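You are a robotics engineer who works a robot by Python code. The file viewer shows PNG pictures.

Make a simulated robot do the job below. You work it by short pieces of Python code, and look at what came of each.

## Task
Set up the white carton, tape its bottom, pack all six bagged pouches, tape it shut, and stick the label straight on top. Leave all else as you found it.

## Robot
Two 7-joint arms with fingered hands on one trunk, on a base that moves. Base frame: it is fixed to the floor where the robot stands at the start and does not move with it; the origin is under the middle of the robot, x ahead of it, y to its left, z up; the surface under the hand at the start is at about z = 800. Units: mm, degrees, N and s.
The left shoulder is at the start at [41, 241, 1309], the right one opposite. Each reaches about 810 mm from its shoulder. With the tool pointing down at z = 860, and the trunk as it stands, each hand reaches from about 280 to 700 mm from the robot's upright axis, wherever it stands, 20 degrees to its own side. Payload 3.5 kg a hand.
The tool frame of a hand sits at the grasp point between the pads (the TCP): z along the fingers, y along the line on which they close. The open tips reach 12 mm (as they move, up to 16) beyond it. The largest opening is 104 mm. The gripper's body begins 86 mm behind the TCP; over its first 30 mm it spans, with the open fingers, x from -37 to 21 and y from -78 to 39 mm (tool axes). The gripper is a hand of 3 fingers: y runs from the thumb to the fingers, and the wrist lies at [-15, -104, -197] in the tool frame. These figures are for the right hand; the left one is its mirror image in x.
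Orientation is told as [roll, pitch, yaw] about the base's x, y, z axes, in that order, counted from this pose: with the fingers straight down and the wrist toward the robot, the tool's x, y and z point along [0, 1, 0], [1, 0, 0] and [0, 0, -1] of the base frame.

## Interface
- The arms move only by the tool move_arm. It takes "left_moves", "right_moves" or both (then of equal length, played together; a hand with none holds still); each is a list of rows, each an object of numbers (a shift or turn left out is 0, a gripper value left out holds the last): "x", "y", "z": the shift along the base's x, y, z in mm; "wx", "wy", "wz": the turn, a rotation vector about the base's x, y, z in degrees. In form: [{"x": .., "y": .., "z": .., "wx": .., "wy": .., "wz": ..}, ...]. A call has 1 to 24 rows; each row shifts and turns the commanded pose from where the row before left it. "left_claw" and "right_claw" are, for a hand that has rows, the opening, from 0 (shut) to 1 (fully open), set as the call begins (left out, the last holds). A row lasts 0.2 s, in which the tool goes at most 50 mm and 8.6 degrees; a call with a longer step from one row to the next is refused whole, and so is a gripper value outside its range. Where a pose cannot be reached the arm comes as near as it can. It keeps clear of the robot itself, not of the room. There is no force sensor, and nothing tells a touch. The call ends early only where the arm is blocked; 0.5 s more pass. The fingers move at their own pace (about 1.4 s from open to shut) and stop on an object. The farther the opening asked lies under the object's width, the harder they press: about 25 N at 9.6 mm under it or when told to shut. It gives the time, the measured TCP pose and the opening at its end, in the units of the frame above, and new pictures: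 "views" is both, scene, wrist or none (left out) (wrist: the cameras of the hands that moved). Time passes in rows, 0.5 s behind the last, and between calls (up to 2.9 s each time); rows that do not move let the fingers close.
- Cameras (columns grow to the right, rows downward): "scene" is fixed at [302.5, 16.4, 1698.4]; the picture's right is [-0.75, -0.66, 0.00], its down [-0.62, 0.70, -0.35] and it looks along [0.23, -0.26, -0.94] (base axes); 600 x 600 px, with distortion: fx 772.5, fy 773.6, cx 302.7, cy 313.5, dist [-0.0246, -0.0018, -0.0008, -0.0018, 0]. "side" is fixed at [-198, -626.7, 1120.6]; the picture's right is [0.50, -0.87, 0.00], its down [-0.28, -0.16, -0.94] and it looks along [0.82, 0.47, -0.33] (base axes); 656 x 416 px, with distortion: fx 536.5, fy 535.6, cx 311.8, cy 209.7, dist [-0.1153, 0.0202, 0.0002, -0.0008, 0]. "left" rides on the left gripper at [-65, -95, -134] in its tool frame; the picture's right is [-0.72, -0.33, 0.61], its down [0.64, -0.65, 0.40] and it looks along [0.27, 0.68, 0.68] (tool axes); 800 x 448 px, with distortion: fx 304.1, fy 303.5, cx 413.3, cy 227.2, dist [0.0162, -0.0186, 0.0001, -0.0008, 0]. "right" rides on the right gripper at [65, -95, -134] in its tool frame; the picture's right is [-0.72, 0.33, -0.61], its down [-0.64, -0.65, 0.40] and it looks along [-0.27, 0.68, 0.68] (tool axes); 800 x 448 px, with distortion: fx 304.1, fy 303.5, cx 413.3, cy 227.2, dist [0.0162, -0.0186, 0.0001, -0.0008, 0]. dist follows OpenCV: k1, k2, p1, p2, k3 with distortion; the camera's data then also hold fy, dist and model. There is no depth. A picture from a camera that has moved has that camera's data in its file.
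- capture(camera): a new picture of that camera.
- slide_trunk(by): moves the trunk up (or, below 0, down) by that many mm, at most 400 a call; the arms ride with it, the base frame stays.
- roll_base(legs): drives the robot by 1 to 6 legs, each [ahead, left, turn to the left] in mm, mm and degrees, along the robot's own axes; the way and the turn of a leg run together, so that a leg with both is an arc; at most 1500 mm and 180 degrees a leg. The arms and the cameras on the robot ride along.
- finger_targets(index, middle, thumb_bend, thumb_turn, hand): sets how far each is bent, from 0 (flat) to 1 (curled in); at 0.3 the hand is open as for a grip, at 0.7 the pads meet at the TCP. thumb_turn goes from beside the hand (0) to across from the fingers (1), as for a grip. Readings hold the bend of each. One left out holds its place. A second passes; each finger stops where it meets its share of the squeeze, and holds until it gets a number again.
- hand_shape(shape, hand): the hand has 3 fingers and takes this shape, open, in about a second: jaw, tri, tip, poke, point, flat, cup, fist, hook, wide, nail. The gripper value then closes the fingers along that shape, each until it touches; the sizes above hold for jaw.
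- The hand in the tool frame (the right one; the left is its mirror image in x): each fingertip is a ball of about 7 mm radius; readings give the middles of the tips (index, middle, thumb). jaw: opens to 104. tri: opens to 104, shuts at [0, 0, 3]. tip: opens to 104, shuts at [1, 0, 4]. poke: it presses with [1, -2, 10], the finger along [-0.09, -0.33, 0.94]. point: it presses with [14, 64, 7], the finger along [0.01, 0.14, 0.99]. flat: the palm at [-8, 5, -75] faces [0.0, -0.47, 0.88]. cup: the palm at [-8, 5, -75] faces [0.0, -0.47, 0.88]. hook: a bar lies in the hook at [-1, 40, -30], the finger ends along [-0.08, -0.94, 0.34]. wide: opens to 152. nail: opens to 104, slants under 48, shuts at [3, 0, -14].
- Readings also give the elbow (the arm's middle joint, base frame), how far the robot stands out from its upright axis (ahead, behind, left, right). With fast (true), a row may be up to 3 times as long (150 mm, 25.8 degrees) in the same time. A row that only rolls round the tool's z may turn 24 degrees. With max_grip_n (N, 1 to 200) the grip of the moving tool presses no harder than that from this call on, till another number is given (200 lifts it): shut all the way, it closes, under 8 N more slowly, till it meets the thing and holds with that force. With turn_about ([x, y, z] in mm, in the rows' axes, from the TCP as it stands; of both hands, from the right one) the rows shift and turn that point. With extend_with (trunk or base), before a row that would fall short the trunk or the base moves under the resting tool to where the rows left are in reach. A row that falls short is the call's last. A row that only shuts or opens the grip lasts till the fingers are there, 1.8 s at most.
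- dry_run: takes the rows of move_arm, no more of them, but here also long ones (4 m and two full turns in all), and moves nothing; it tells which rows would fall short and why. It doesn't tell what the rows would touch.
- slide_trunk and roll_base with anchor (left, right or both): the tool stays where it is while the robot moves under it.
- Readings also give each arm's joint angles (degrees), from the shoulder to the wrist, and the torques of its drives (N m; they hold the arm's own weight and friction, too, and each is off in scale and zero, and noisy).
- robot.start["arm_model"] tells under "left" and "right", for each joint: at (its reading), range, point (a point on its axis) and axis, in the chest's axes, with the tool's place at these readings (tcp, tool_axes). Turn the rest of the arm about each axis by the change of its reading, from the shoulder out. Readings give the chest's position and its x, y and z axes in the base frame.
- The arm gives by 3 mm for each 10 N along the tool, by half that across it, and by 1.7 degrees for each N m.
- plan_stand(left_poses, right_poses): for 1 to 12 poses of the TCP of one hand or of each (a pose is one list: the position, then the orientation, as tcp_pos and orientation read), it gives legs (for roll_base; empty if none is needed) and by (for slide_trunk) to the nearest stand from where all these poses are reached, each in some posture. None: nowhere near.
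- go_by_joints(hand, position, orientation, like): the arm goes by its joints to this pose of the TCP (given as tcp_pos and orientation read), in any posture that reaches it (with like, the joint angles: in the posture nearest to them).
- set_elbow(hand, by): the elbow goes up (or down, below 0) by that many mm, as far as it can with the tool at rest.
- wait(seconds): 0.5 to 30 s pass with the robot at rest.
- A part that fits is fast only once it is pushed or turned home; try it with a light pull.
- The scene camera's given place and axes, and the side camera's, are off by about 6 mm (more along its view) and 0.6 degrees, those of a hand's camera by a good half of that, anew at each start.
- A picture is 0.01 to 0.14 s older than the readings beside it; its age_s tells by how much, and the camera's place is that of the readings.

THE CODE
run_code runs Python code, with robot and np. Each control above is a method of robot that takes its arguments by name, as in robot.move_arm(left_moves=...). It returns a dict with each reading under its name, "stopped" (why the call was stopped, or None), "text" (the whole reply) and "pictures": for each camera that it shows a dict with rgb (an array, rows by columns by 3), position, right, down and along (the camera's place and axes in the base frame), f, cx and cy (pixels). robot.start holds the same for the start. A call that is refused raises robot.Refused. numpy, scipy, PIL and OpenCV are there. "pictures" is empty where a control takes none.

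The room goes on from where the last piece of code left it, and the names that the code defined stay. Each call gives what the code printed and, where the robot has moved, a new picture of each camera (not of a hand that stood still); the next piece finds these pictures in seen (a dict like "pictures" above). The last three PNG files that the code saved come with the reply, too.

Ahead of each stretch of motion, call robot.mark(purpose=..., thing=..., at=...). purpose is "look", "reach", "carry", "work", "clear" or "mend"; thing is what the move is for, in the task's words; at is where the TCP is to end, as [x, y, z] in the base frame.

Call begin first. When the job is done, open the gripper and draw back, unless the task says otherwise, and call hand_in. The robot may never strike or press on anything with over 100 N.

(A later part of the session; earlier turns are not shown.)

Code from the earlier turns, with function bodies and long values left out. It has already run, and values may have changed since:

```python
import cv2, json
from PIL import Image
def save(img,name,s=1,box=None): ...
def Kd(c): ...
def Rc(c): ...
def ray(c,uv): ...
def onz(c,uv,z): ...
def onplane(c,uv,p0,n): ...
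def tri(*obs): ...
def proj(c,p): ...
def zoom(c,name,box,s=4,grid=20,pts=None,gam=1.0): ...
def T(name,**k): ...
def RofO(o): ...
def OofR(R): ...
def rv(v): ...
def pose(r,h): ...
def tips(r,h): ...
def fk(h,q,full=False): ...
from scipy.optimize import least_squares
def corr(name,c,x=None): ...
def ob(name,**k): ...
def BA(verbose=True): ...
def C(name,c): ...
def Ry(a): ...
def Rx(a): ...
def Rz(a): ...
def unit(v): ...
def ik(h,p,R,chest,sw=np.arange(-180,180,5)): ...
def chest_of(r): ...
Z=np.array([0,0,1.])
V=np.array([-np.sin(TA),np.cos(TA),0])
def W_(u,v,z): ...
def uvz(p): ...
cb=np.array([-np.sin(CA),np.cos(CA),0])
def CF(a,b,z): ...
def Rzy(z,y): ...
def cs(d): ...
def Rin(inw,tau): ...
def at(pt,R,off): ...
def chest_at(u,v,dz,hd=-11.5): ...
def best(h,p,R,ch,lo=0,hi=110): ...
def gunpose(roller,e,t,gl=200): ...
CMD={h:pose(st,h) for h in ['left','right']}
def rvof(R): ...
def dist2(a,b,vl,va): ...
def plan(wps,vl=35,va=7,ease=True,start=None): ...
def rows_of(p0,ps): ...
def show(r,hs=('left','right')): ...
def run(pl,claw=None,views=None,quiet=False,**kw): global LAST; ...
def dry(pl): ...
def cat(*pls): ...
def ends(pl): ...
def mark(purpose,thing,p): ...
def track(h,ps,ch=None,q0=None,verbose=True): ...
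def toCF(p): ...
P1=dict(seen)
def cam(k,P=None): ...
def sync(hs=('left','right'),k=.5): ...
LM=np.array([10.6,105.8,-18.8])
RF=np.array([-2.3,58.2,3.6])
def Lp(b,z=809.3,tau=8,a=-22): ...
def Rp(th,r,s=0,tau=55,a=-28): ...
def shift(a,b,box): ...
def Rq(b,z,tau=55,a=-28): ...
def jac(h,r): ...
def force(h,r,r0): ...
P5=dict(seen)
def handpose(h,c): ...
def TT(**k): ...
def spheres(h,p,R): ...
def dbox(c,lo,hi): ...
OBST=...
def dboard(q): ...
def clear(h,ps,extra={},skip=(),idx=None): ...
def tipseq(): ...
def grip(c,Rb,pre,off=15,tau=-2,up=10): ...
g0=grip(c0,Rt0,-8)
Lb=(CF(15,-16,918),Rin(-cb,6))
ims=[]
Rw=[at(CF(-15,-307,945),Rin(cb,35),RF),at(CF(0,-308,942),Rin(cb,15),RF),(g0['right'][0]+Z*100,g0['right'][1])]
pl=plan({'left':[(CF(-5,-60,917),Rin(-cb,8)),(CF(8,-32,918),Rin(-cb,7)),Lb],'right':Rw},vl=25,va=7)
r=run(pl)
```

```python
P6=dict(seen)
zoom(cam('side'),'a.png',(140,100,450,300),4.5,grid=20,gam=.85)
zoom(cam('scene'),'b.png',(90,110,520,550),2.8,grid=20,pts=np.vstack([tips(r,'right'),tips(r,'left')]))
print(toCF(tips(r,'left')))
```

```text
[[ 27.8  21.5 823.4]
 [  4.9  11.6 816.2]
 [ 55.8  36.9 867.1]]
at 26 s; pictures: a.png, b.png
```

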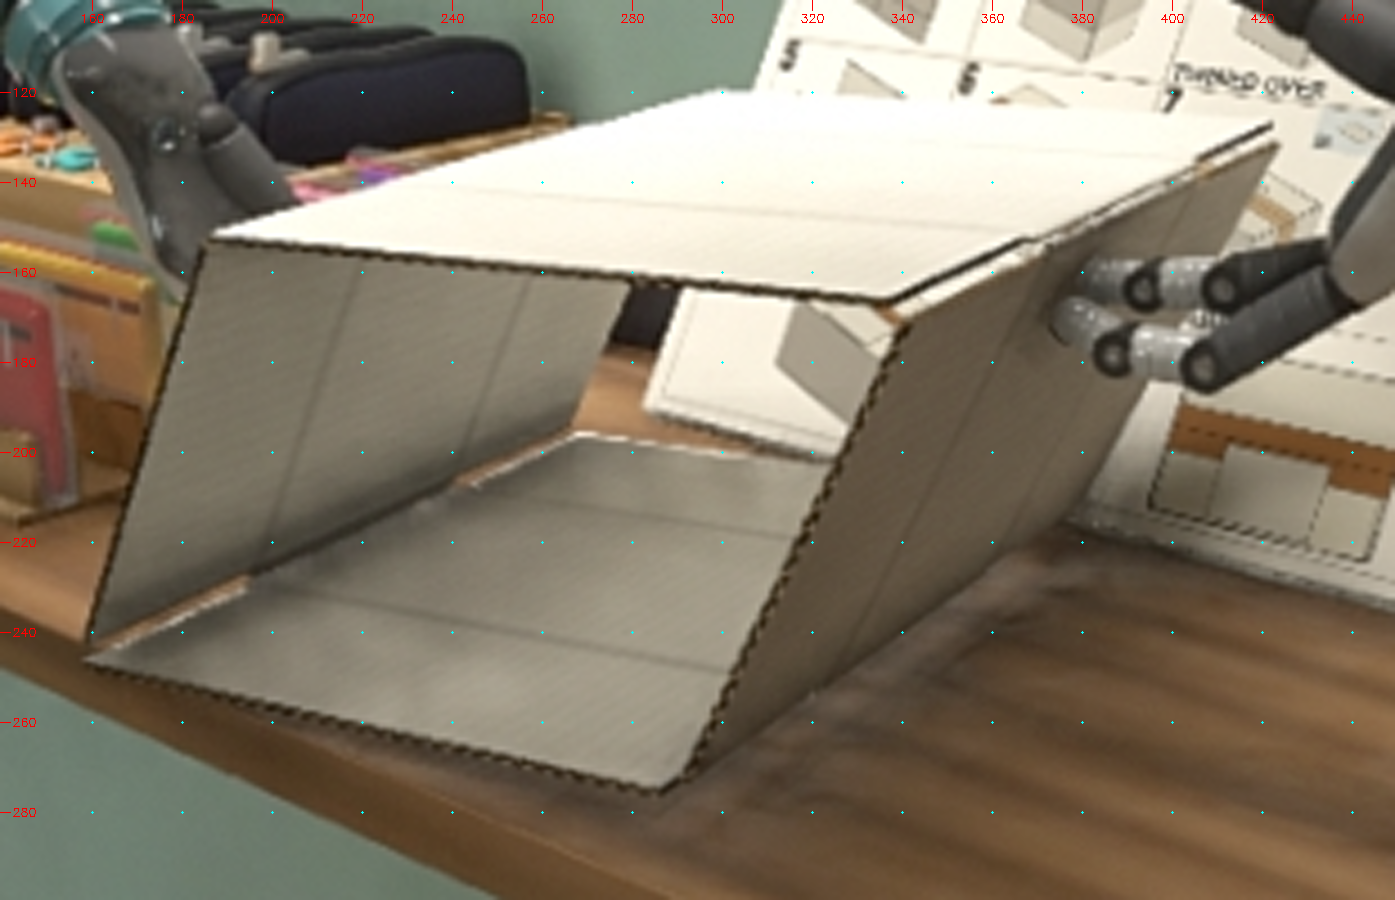

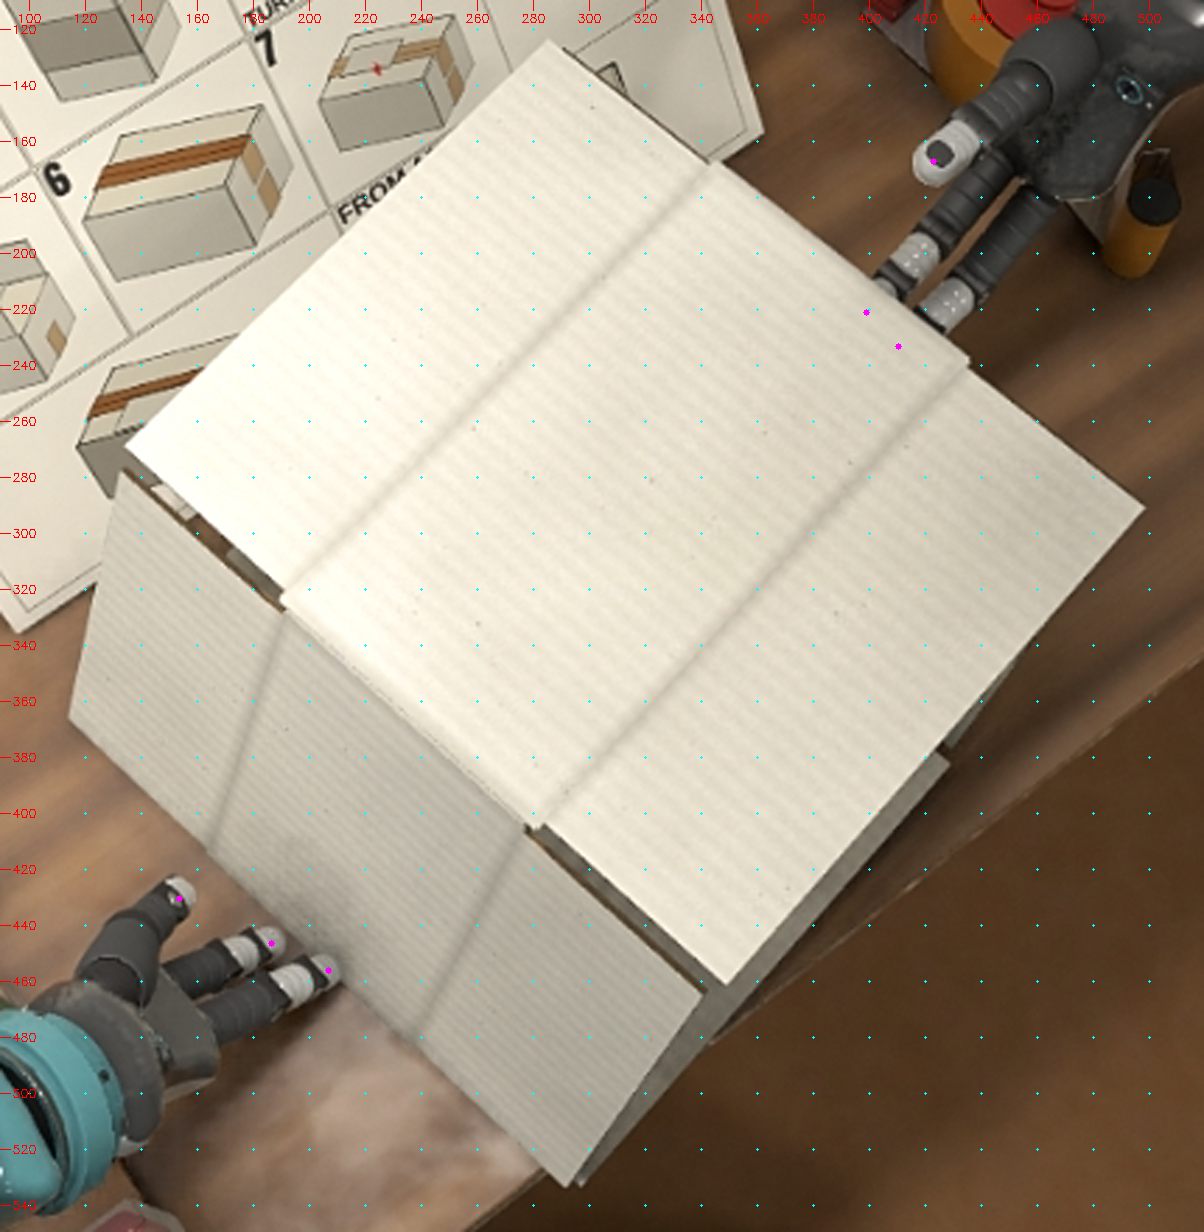

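```python
q=[TT(scene=(498,291),side=(337,165.5)),TT(scene=(348.5,460.5),side=(187,152)),TT(scene=(285,123.5),side=(422,126.5),right=(168,67)),
TT(scene=(296,533),side=(158.5,246)),TT(scene=(428,382),side=(287,276)),TT(scene=(292.5,533),side=(159.5,242)),TT(scene=(340,464.5),side=(185,155)),TT(scene=(114,366),side=(266.5,194))]
def ang(a,b): return np.degrees(np.arccos(unit(a)@unit(b)))
print(ang(q[1]-q[3],q[4]-q[3]))
```

```text
[ 343.6 -347.   968.5] cf [-106.8 -311.2  968.5] uvz [ 405.9 -271.6  968.5] [0.4 0.4]
[ 346.7 -113.4  959.5] cf [-121.7  -78.   959.5] uvz [362.3 -42.  959.5] [0.3 0.3]
[ 640.6 -349.8  968.4] cf [ 189.5 -291.2  968.4] uvz [ 697.5 -215.1  968.4] [1.5 0.9 2. ]
[347.  -38.7 803.4] cf [-127.1   -3.5  803.4] uvz [347.7  31.3 803.4] [0.4 0.4]
[ 345.2 -274.1  809.2] cf [-110.8 -238.3  809.2] uvz [ 392.9 -199.8  809.2] [0.1 0.1]
[350.5 -36.5 808.2] cf [-123.8   -1.   808.2] uvz [350.7  34.1 808.2] [0.7 0.7]
[ 350.5 -105.9  953.7] cf [-118.4  -70.2  953.7] uvz [364.6 -33.9 953.7] [0.1 0.1]
[641.4 -38.8 806.9] cf [166.4  19.  806.9] uvz [636.3  89.8 806.9] [1.3 1.3]
63.021968146395885
at 26 s; pictures: none, as the robot has not moved
```

```python
def frame(Ap,yaw):
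    Rb=Rz(np.radians(yaw));return (lambda a,b,z: np.array([Ap[0],Ap[1],0])+Rb@np.array([a,b,z])),Rb[:,1]
def shear(Ap,yaw,th,r=147,tl=0,tr=0,h=9,al=-15,ar=-24):
    F,bb=frame(Ap,yaw);c,s=cs(th)
    return {'left':at(F(al,(8-h*c)/s,801+h),Rin(-bb,tl),LM),'right':at(F(ar,-243-r*c-8*s,801+r*s-8*c),Rin(bb,tr),RF)}
A_now=np.array([495.,-36,0]);A_t=W_(468,-55,0)
seq=[]
for f,th,r_,tl,h in [(.2,70,158,6,13),(.5,82,150,3,11),(.8,95,147,-4,10),(1,110,147,-11,9.5),(1,126,147,-15,9.5)]:
    seq.append(shear(A_now+(A_t-A_now)*f,0-8*f,th,r_,tl,0,h))
pl=plan({h:[s[h] for s in seq] for h in ['left','right']},vl=16,va=6)
print(len(pl['left']))
for h in pl: clear(h,pl[h],idx=range(8,19));track(h,pl[h])
dry(pl)
```

```text
10
left clear {'table': (44, 9, 8), 'rack': (16, 9, 16)}
left [(25, 25, 2), (25, 25, 3), (25, 24, 1), (25, 23, 2), (25, 22, 6), (25, 21, 7), (25, 20, 7), (25, 20, 2), (25, 20, 2), (25, 20, 1)] [ 38.  -2. -38.  43.  92. -66.  81.]
right clear {}
right [(40, 11, 1), (40, 9, 2), (45, 12, 6), (50, 15, 6), (55, 19, 7), (60, 24, 5), (60, 27, 4), (60, 29, 1), (60, 31, 1), (60, 32, 1)] [  8.  51.  -5.  84. 105. -83.  91.]
every row is in reach
left fingertips at the last pose, as now bent (base frame): [[460.0, -122.0, 815.0], [435.0, -130.0, 812.0], [492.0, -96.0, 851.0]]
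right fingertips at the last pose, as now bent (base frame): [[411.0, -305.0, 931.0], [394.0, -303.0, 923.0], [404.0, -307.0, 1042.0]]
at 26 s; pictures: scene, side
```

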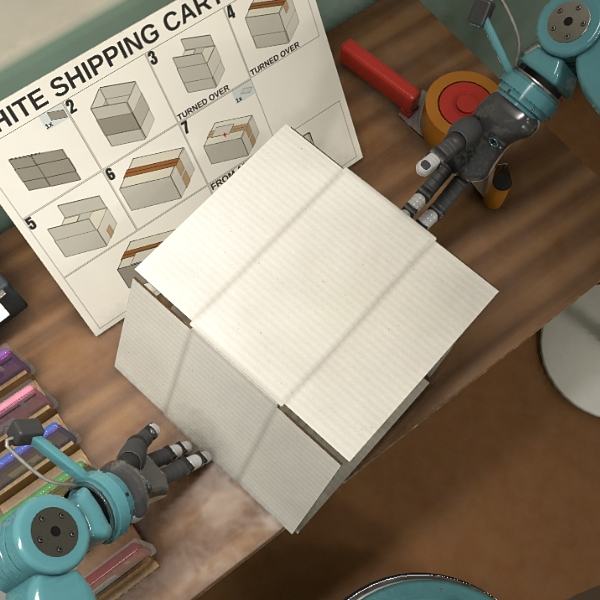

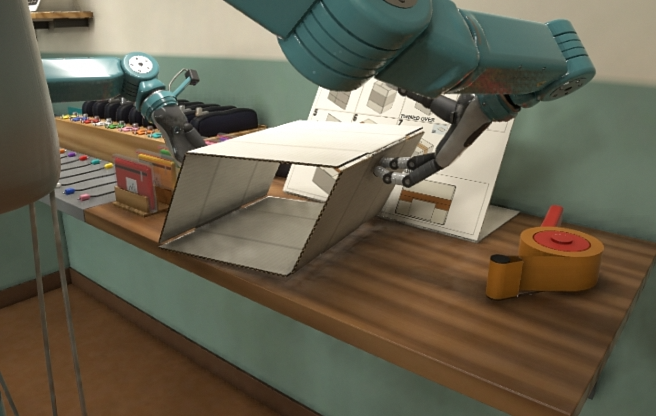

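```python
pl=plan({h:[s[h] for s in seq] for h in ['left','right']},vl=11,va=4)
mark('work','white carton: over-bend its corner creases',pl['right'][-1][0])
r=run(pl);print(uvz(tips(r,'left')),uvz(tips(r,'right')))
```

```text
left uvz [463.3 -29.2 916.1] xyz [ 448.2 -121.   916.1] err [ 1.3 -0.2 -1.5] [ 0.5 -0.3  0.1] gap 0.0 q [39, -1, -42, 43, 96, -64, 81]
right uvz [ 456.6 -222.9  981. ] xyz [ 403.  -309.5  981. ] err [ 0.  -0.3 -1.8] [ 0.1 -0.2 -0. ] gap 103.0 q [8, 42, 5, 84, 94, -92, 93]
[[475.5 -26.7 814.2]
 [453.4 -36.4 808.2]
 [501.5   4.6 849.8]] [[ 462.2 -218.8  927. ]
 [ 446.8 -218.8  921.7]
 [ 456.8 -220.7 1040.9]]
at 29 s; pictures: scene, right, left, side
```

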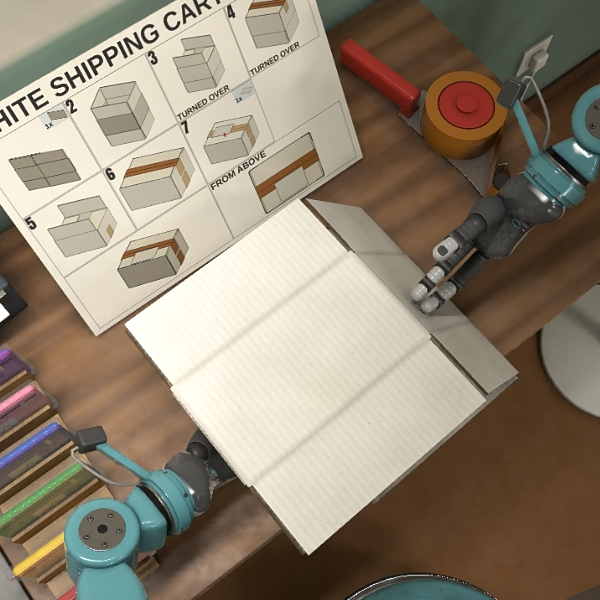

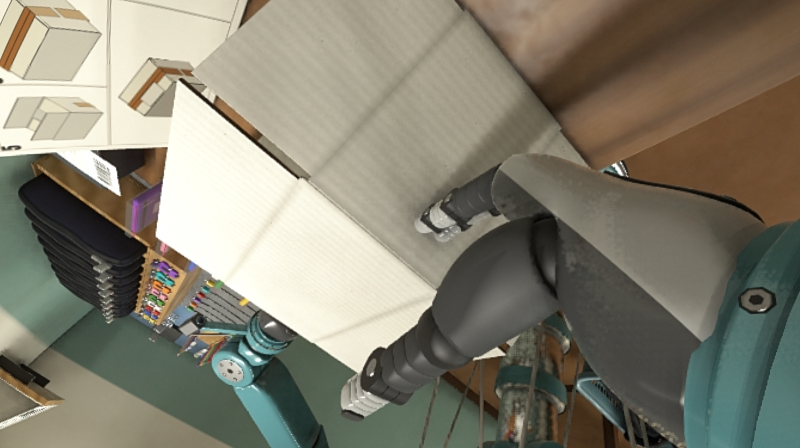

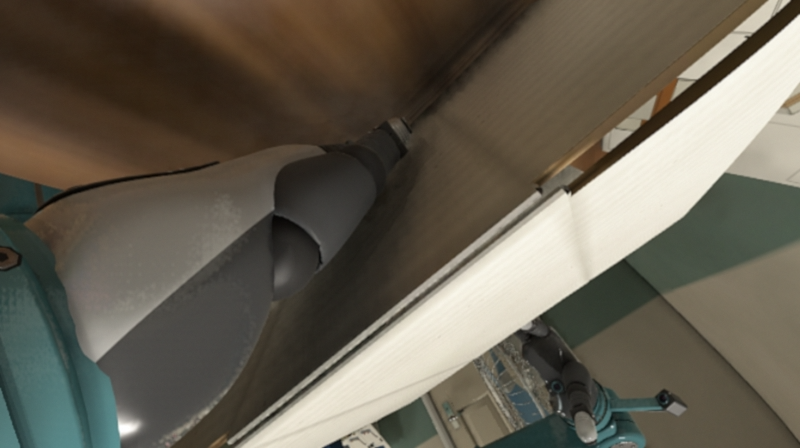

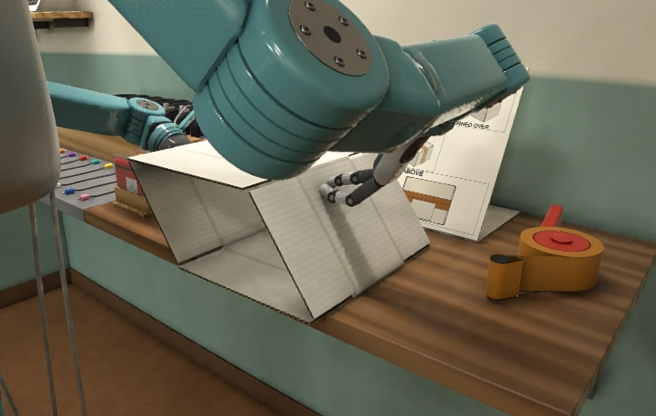

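```python
pl=plan({'right':[shear(A_t,-8,110,147,0,0)['right'],shear(A_t,-8,97,145,0,-1,ar=-10)['right'],shear(A_t,-8,86,140,0,-2,ar=5)['right']]},vl=16,va=4)
mark('work','white carton: let it spring back to square',pl['right'][-1][0])
r=run(pl);print(uvz(tips(r,'right')))
```

```text
right uvz [ 492.1 -319.4  999.1] xyz [ 418.5 -411.1  999.1] err [0.7 0.9 1. ] [ 0.2 -0.3  0.2] gap 103.1 q [23, 48, 2, 55, 96, -103, 76]
[[ 497.6 -313.3  945.3]
 [ 481.  -313.6  940.1]
 [ 492.3 -319.3 1059. ]]
at 31 s; pictures: scene, right, side
```

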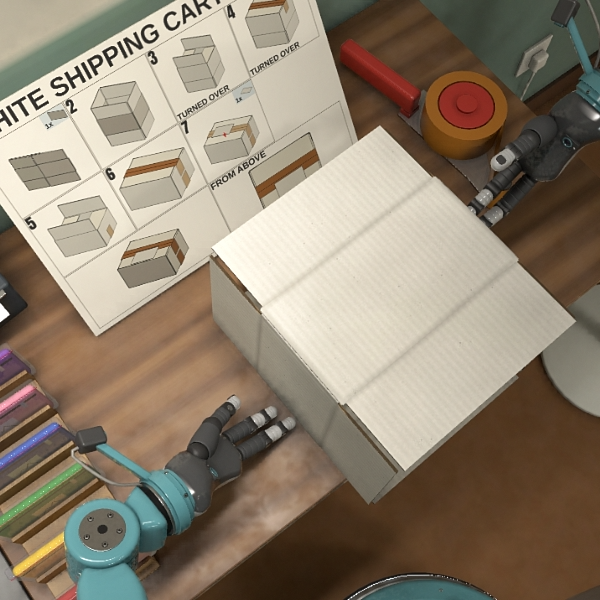

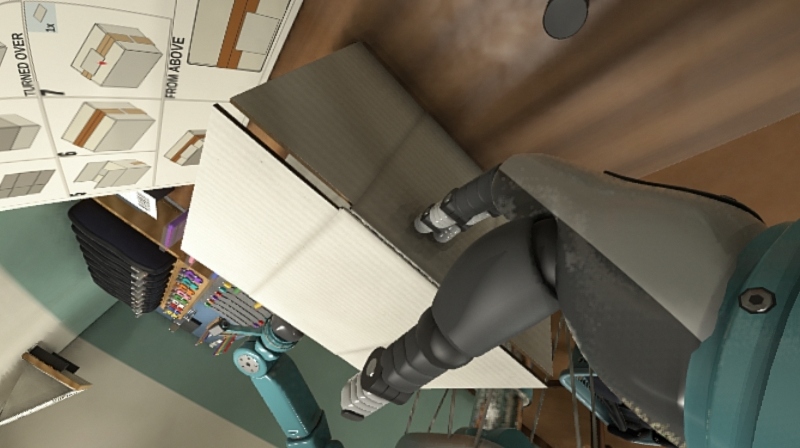

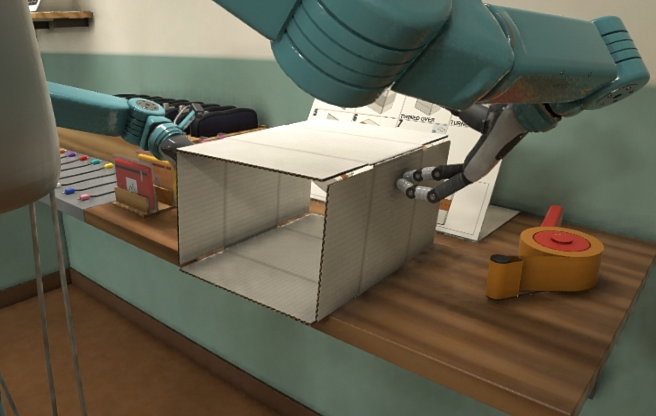

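```python
P7=dict(seen)
zoom(cam('side'),'a.png',(160,110,470,335),4.5,grid=20,gam=.85,pts=tips(r,'right'))
zoom(cam('scene'),'b.png',(190,110,590,520),3,grid=20,pts=np.vstack([tips(r,'right'),tips(r,'left')]))
zoom(cam('right'),'c.png',(330,150,520,290),6,grid=20,gam=.6)
```

```text
at 31 s; pictures: a.png, b.png, c.png
```

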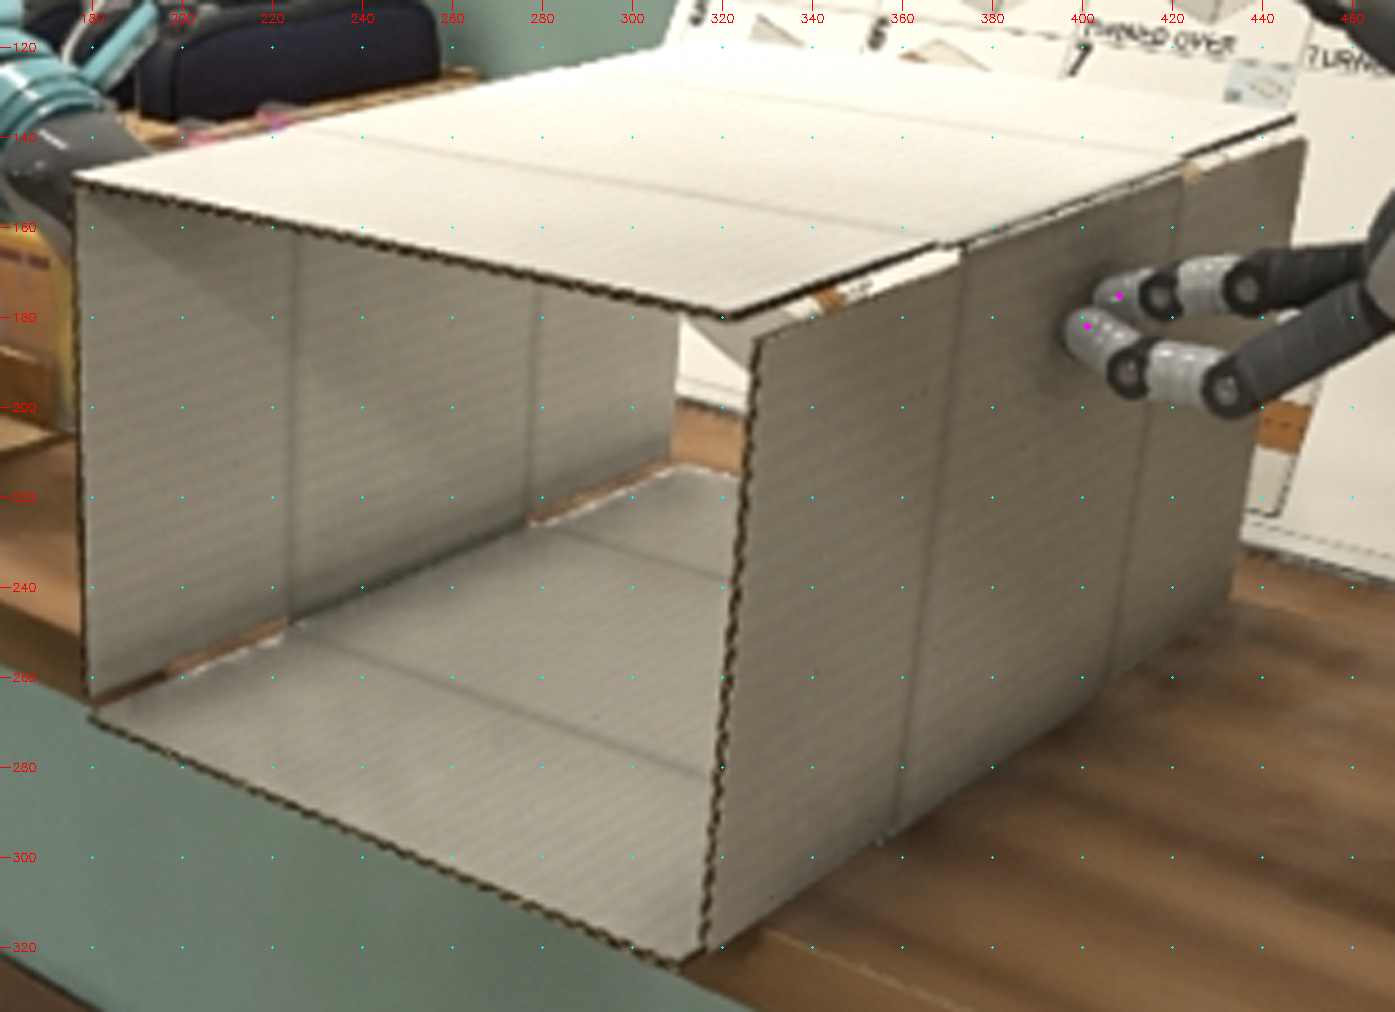

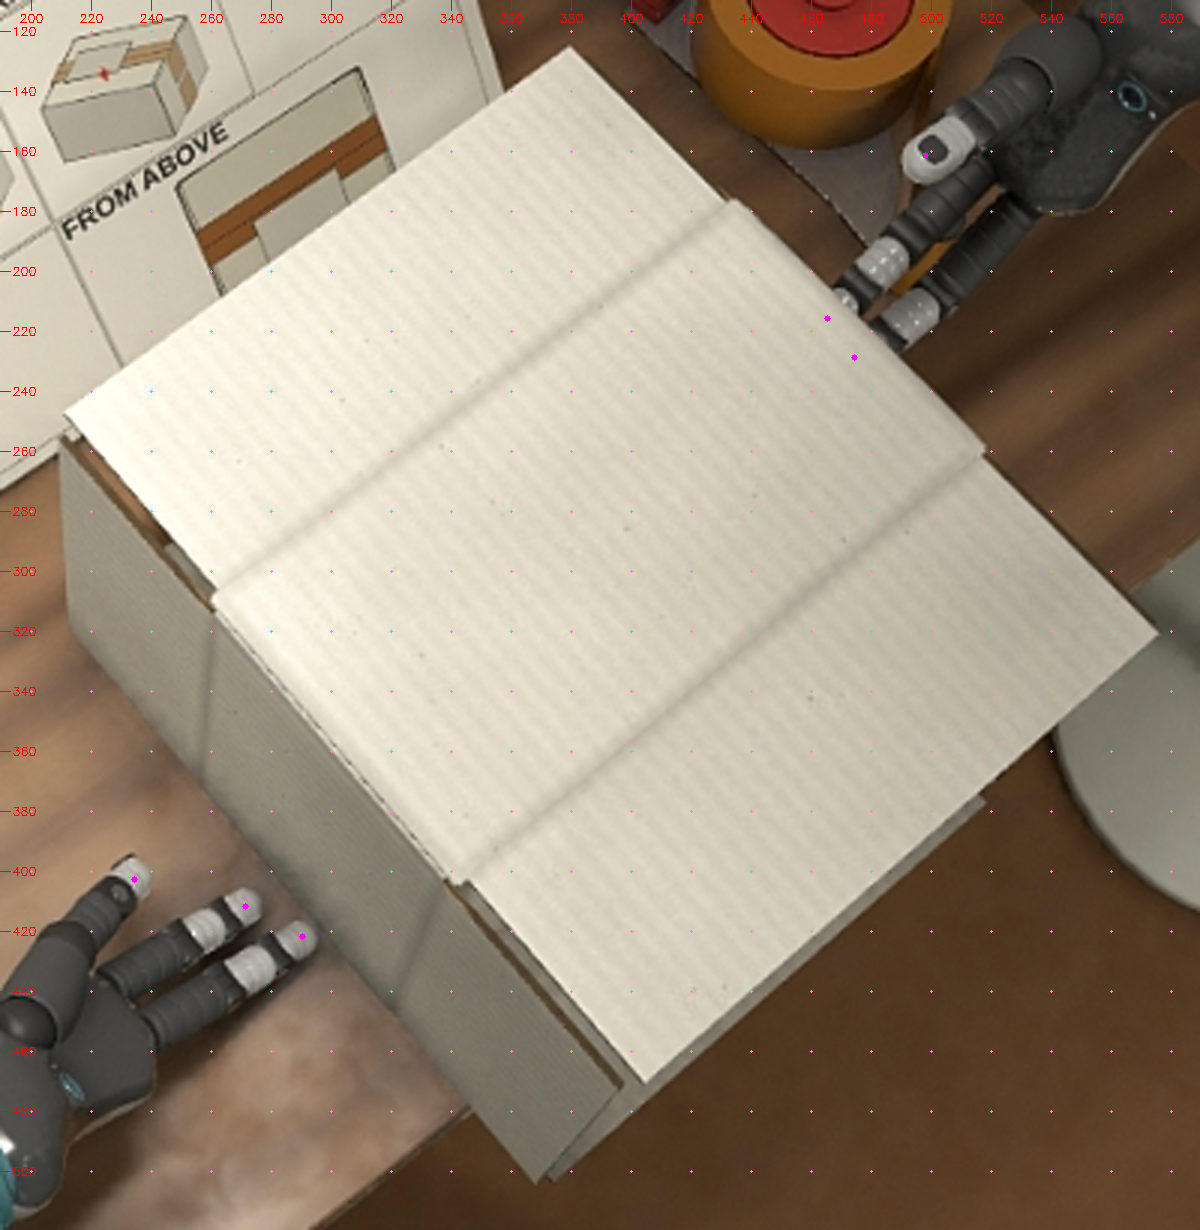

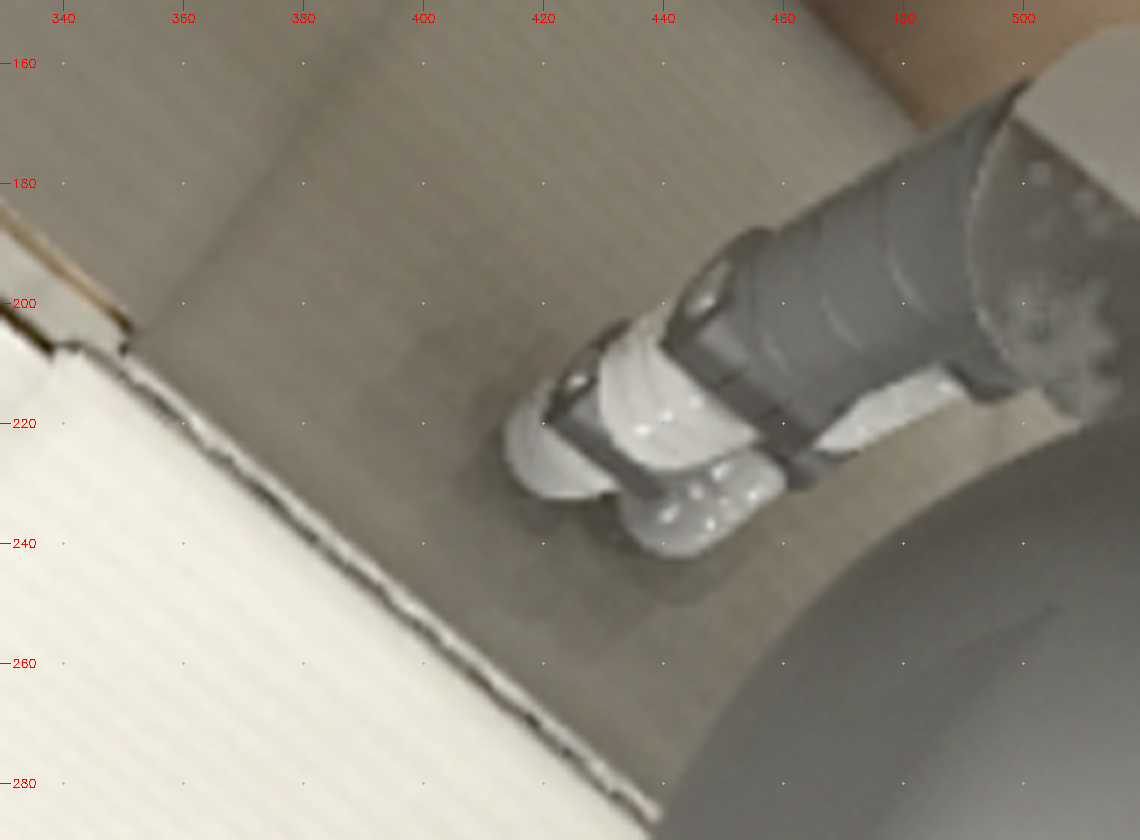

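```python
q=[TT(scene=(576,321),side=(323,179.5)),TT(scene=(404.5,470),side=(176,149)),TT(scene=(379.5,124.5),side=(447.5,135),right=(215,104)),
TT(scene=(373,503),side=(179,268)),TT(scene=(518,377),side=(311,324)),TT(scene=(368,504),side=(179.5,264)),TT(scene=(212,319),side=(309,211))]
print(ang(q[1]-q[3],q[4]-q[3]))
mark('reach','white carton: grip both end walls',CMD['left'][0])
r=robot.hand_shape(shape='jaw',hand='left');LAST=r
r=robot.slide_trunk(by=-100,anchor='both');LAST=r
show(r);print(r['chest position'],r['chest axes'],r['left_fingertips'],r['right_fingertips'],r['robot x, y, heading'])
```

```text
[ 264.6 -371.2  974.3] cf [-183.8 -341.3  974.3] uvz [ 333.3 -311.   974.3] [0.7 0.7]
[ 300.4 -138.6  975.5] cf [-165.9 -106.6  975.5] uvz [322.  -75.9 975.5] [0. 0.]
[ 559.9 -415.7  974.8] cf [ 114.1 -363.   974.8] uvz [ 631.5 -295.8  974.8] [0.6 0.1 0.6]
[ 303.3 -121.8  803. ] cf [-164.3  -89.7  803. ] uvz [321.5 -58.9 803. ] [0.4 0.4]
[ 267.4 -355.   800.6] cf [-182.3 -325.   800.6] uvz [ 332.8 -294.6  800.6] [0.1 0.1]
[ 307.7 -117.5  806.2] cf [-160.3  -85.1  806.2] uvz [324.9 -53.8 806.2] [0.8 0.8]
[ 596.1 -161.6  805. ] cf [ 130.7 -106.9  805. ] uvz [616.4 -39.5 805. ] [1.7 1.7]
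84.95088891429417
left uvz [462.2 -28.6 916. ] xyz [ 447.2 -120.2  916. ] err [ 0.3  0.6 -1.6] [ 0.4 -0.3  0. ] gap 97.3 q [40, 10, -47, 78, 91, -61, 109]
right uvz [ 492.2 -320.8  999.4] xyz [ 418.4 -412.5  999.4] err [ 0.6 -0.5  1.3] [-0.1 -0.3  0.2] gap 103.1 q [18, 56, 13, 75, 107, -107, 94]
[45.0, -0.6, 1211.8] [[0.9925, 0.0, -0.1226], [0.0, 1.0, 0.0], [0.1226, 0.0, 0.9925]] [[-6.2, 58.2, 3.3], [11.3, 58.9, 3.8], [0.4, -59.5, 2.3]] [[5.7, 54.0, 3.7], [-9.9, 59.0, 4.1], [0.5, -59.9, 2.4]] [1.6, -0.5, -0.2]
at 35 s; pictures: scene, left, side
```

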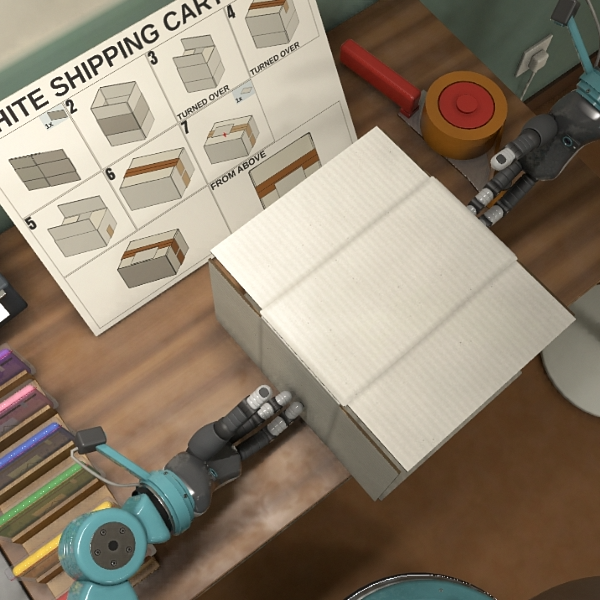

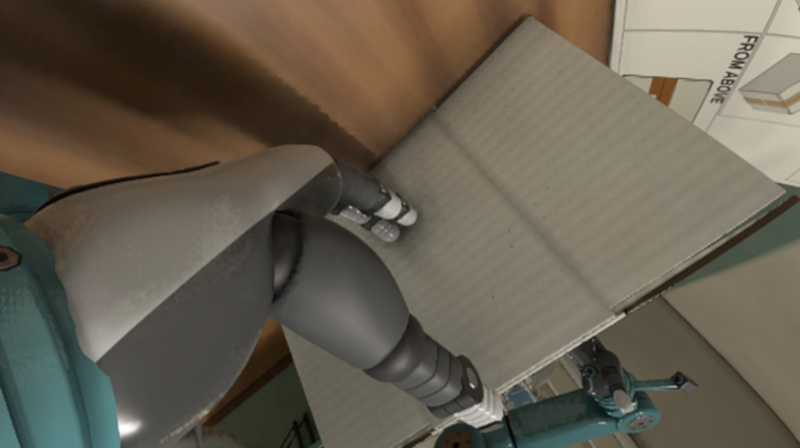

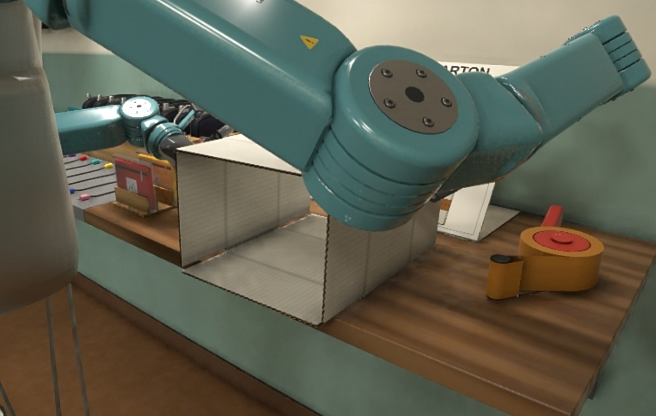

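```python
def xyint(*obs):
    A=np.zeros((2,2));b=np.zeros(2)
    for c,uv in obs:
        o,v=ray(c,uv);d=unit(v[:2]);M=np.eye(2)-np.outer(d,d);A+=M;b+=M@o[:2]
    return np.linalg.solve(A,b)
print('pole',xyint((corr('right',P5['right']),(600,114)),(corr('right',P1['right']),(610,137)),(corr('left',P1['left']),(478,318))))
print('cage bottom',tri((corr('right',P5['right']),(672,110)),(corr('left',P1['left']),(478,338)),(corr('right',P1['right']),(729,146))))
print([uvz(onz(cam('scene'),uv,25)) for uv in [(540,345),(560,398),(598,417),(560,305),(598,285)]])
print(r['right_elbow'],r['stands out'])
q=[TT(scene=(575.5,321),side=(327.5,181)) if False else onz(cam('scene'),(575.5,321),975),onz(cam('scene'),(403.5,471),975),onz(cam('scene'),(378,126),975),onz(cam('scene'),(209.5,249.5),975),
  tri((cam('scene'),(379,500)),(cam('side'),(182,271)))[0],tri((cam('scene'),(522,372)),(cam('side'),(316,326)))[0]]
print(uvz(np.array(q)),uvz(tips(r,'left')),uvz(tips(r,'right')))
```

```text
pole [ 123.7 -868.3]
cage bottom (array([ 122.3, -797.7,  793.4]), array([6.6, 2.5, 5.9]))
[array([ 393.6, -704.9,   25. ]), array([ 274.4, -655.6,   25. ]), array([ 191.2, -694.1,   25. ]), array([ 437.6, -810.4,   25. ]), array([ 420.2, -918.9,   25. ])]
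[122.7, -493.3, 1055.1] [553.0, 240.0, 349.0, 662.0]
[[ 333.1 -309.7  975. ]
 [ 321.9  -74.7  975. ]
 [ 631.6 -293.3  975. ]
 [ 618.5  -58.3  975. ]
 [ 320.3  -66.9  801.2]
 [ 333.9 -302.2  800.8]] [[469.7 -46.1 860.5]
 [452.3 -47.8 859.9]
 [460.8 -15.9 974.2]] [[ 497.8 -314.9  945.6]
 [ 482.2 -315.3  940.5]
 [ 492.4 -320.5 1059.3]]
at 35 s; pictures: none, as the robot has not moved
```

```python
obsr=[(corr('right',P5['right']),[(672,110),(700,103),(750,89),(799,75)]),(corr('left',P1['left']),[(478,338),(500,358),(520,385),(545,422),(475,355),(482,385),(495,405),(510,428)])]
def rim(x):
    t=np.radians(np.arange(0,360,1.));d=np.array([np.cos(x[4]),np.sin(x[4]),0]);return x[:3]+x[3]*(np.outer(np.cos(t),d)+np.outer(np.sin(t),Z))
def f(x):
    o=[]
    for c,uvs in obsr:
        pp=rim(x)
        for uv in uvs:
            oo,v=ray(c,uv);d=pp-oo;e=np.linalg.norm(np.cross(d,v),axis=1);o.append(e.min())
    return np.r_[o,(x[3]-200)/10,(np.linalg.norm(x[:2]-[124,-868])-75)/8]
for a0 in [.3,.6,.9]:
    s=least_squares(f,[100,-800,990,200,a0],x_scale=[10,10,10,10,.05],diff_step=1e-3);print(s.x,np.degrees(s.x[4]),s.cost)
RIM=rim(s.x);print(uvz(RIM[::30]))
zoom(corr('right',P1['right']),'a.png',(560,20,800,230),4,pts=RIM[::6])
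zoom(corr('left',P1['left']),'b.png',(400,280,700,448),4,pts=RIM[::6])
```

```text
[  79.1 -850.3  981.1  200.8    0.9] 51.610511978099616 140.445781455194
[  82.8 -843.4  983.3  200.5    0.9] 51.509772457256325 145.61031899507645
[  90.  -829.2  964.8  178.4    0.9] 50.050452041104855 144.36265892612107
[[ 338.6 -637.7  964.8]
 [ 327.2 -658.8 1054. ]
 [ 296.1 -716.2 1119.4]
 [ 253.6 -794.6 1143.3]
 [ 211.1 -873.1 1119.4]
 [ 179.9 -930.5 1054. ]
 [ 168.6 -951.5  964.8]
 [ 179.9 -930.5  875.6]
 [ 211.1 -873.1  810.3]
 [ 253.6 -794.6  786.4]
 [ 296.1 -716.2  810.3]
 [ 327.2 -658.8  875.6]]
at 35 s; pictures: a.png, b.png
```

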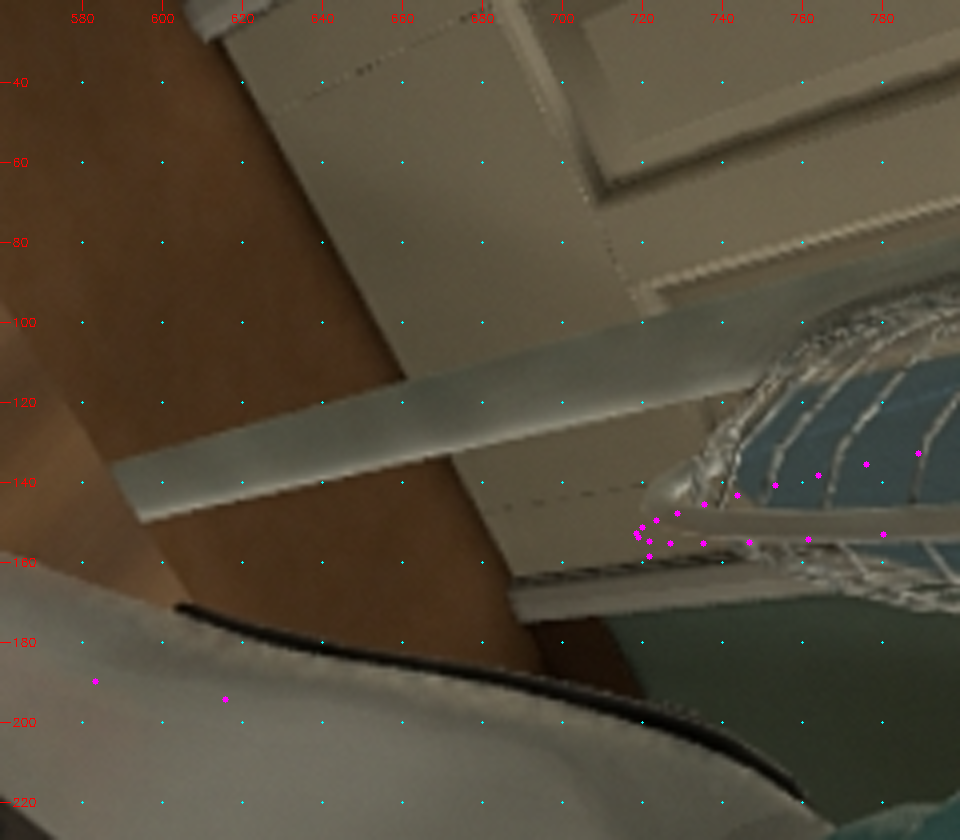

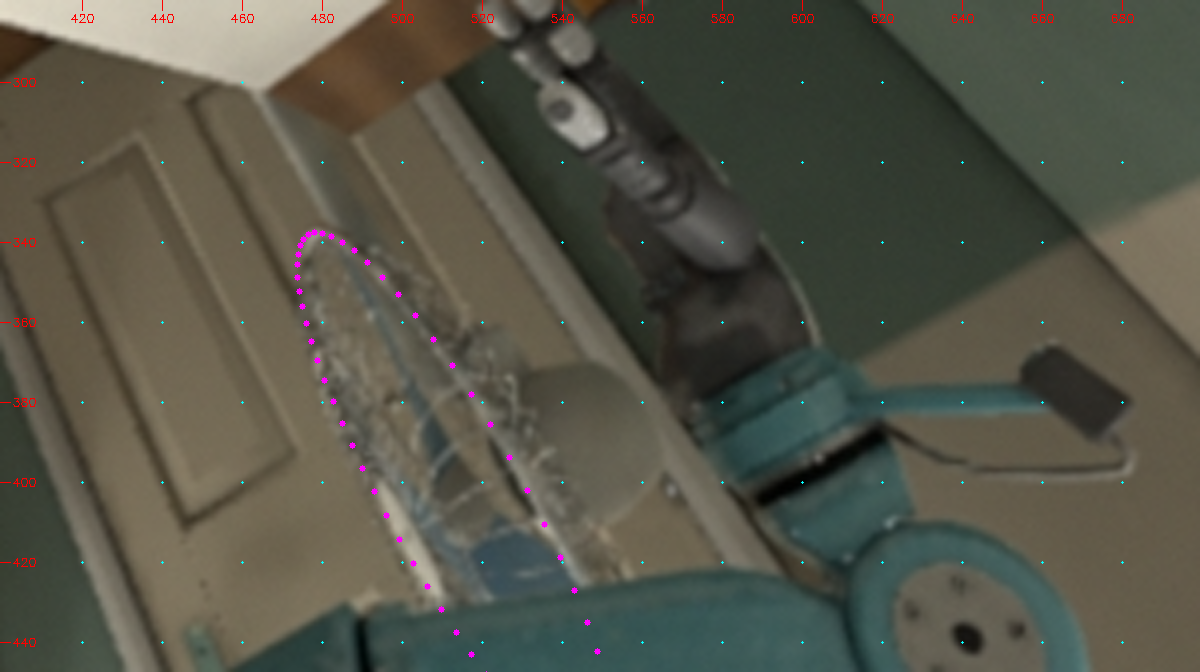

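```python
OBST['fan']=((100,-1000,770),(370,-605,1180))
Rt0=Rz(np.radians(-8.3));c0=W_(476,-178,888)
g0=grip(c0,Rt0,-2);g1=grip(c0,Rt0,-37)
pl=plan({'left':[(CMD['left'][0]*.5+g0['left'][0]*.5+V*2,rv(.5*rvof(g0['left'][1]@CMD['left'][1].T))@CMD['left'][1]),g0['left']],
         'right':[(g1['right'][0]+Z*78+V*6,g1['right'][1]),(g1['right'][0]+Z*38,g1['right'][1])]},vl=20,va=4)
for h in pl: clear(h,pl[h])
mark('reach','white carton: grip both end walls',pl['right'][-1][0])
r=run(pl);print(uvz(tips(r,'left')),uvz(tips(r,'right')))
```

```text
left clear {'table': (21, 4, 5), 'rack': (20, 0, 16)}
right clear {'table': (59, 4, 5), 'gun': (5, 4, 5)}
left uvz [484.9 -42.5 897.7] xyz [ 466.7 -138.3  897.7] err [ 1.5  0.1 -0.3] [-0.2 -0.3  0.3] gap 97.3 q [48, 7, -53, 73, 82, -63, 119]
right uvz [ 500.6 -346.9  934.8] xyz [ 421.4 -439.7  934.8] err [ 0.1 -0.5 -1.2] [ 0.2 -0.2 -0. ] gap 102.3 q [23, 57, 1, 58, 107, -104, 78]
[[491.7 -47.6 839.7]
 [474.3 -49.2 838.9]
 [484.2 -42.6 957.2]] [[ 506.1 -340.8  881. ]
 [ 489.9 -342.2  876.3]
 [ 500.9 -346.7  994.7]]
at 37 s; pictures: scene, right, left, side
```

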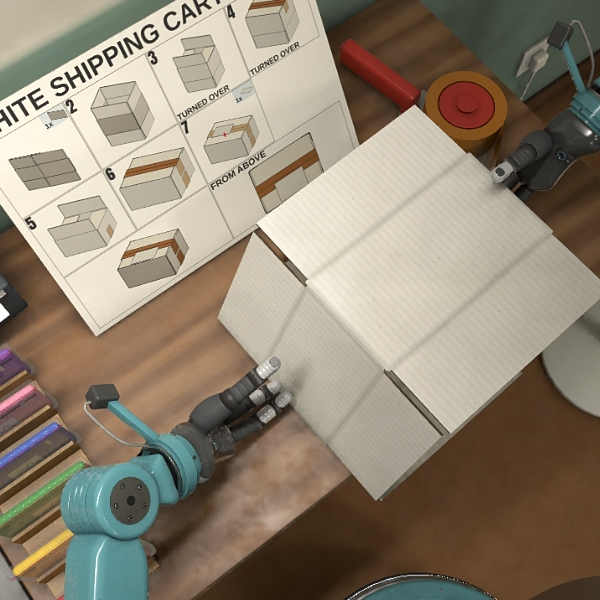

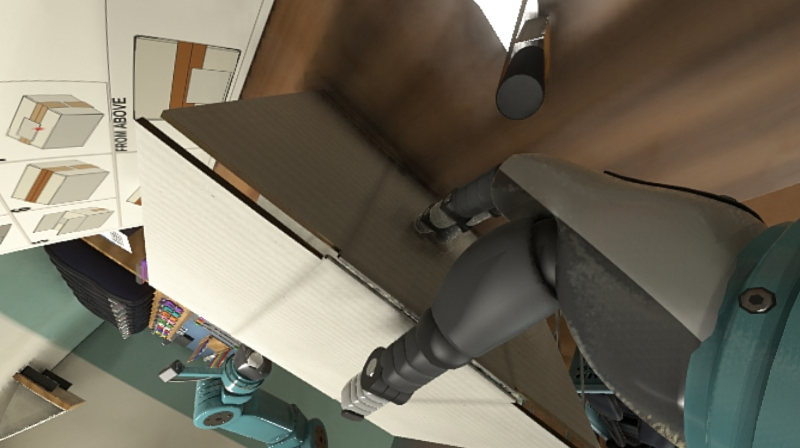

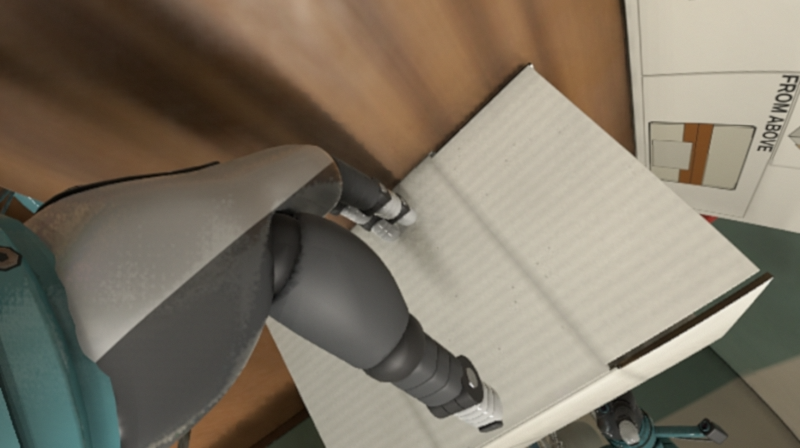

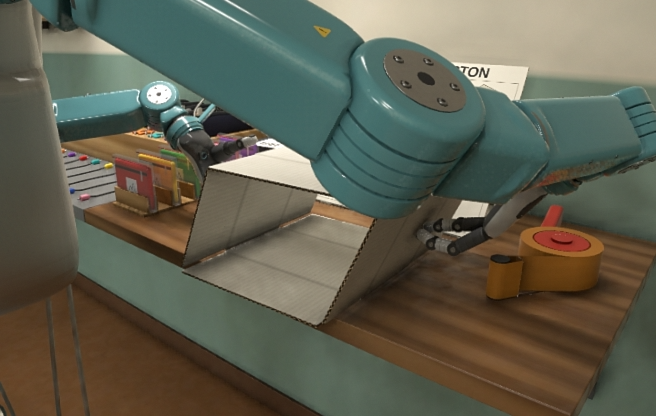

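```python
A_t=W_(469,-56,0);yw=-8.3
F,bb=frame(A_t,yw)
def Rwall(th,r,tr,a=0): return shear(A_t,yw,th,r,0,tr,ar=a)['right']
Lw=lambda b,z,t:(F(12,b,z),Rin(-bb,t))
p1=plan({'left':[Lw(13,898,-4),Lw(18,898,-8),Lw(28,899,-12)],'right':[Rwall(72,115,0,8),Rwall(86,150,3,4),Rwall(100,161,6)]},vl=18,va=4)
p2=plan({'left':[Lw(70,935,-4),Lw(115,990,0),Lw(135,1025,0)],'right':[Rwall(104,158,8),Rwall(109,154,10),Rwall(114,150,12)]},vl=28,va=4,start=ends(p1))
p3=plan({'left':[Lw(135,1025,0)]*3,'right':[Rwall(128,141,17),Rwall(142,133,22),Rwall(155,127,27)]},vl=16,va=4,start=ends(p2))
pl=cat(p1,p2,p3);print(len(p1['left']),len(p2['left']),len(p3['left']))
for h in pl: clear(h,pl[h]);track(h,pl[h])
dry(pl)
```

```text
8 7 9
left clear {'table': (16, 7, 5), 'rack': (9, 7, 16)}
left [(45, 30, 2), (45, 31, 1), (45, 31, 1), (45, 31, 1), (45, 32, 1), (45, 32, 2), (45, 32, 2), (45, 33, 1), (45, 34, 3), (50, 39, 6), (50, 42, 4), (50, 44, 3), (50, 41, 3), (50, 39, 2), (50, 38, 1), (50, 38, 0), (50, 38, 0), (50, 38, 0), (50, 38, 0), (50, 38, 0), (50, 38, 0), (50, 38, 0), (50, 38, 0), (50, 38, 0)] [ 57.  26. -45.  93.  94. -77. 130.]
right clear {'table': (52, 23, 1), 'gun': (13, 0, 5)}
right [(55, 12, 3), (55, 12, 4), (55, 12, 4), (55, 13, 5), (55, 14, 4), (55, 16, 4), (55, 17, 4), (55, 18, 2), (55, 18, 0), (55, 19, 1), (55, 19, 1), (55, 20, 1), (55, 20, 1), (55, 21, 1), (55, 21, 1), (55, 22, 1), (55, 22, 2), (55, 23, 2), (55, 23, 2), (55, 24, 2), (55, 24, 3), (55, 24, 3), (55, 24, 3), (55, 24, 1)] [ 24.  53. -15. 110.  79. -91. 127.]
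every row is in reach
left fingertips at the last pose, as now bent (base frame): [[486.0, -20.0, 966.0], [469.0, -19.0, 965.0], [480.0, -19.0, 1084.0]]
right fingertips at the last pose, as now bent (base frame): [[438.0, -279.0, 862.0], [421.0, -277.0, 862.0], [440.0, -226.0, 968.0]]
at 39 s; pictures: scene, side
```

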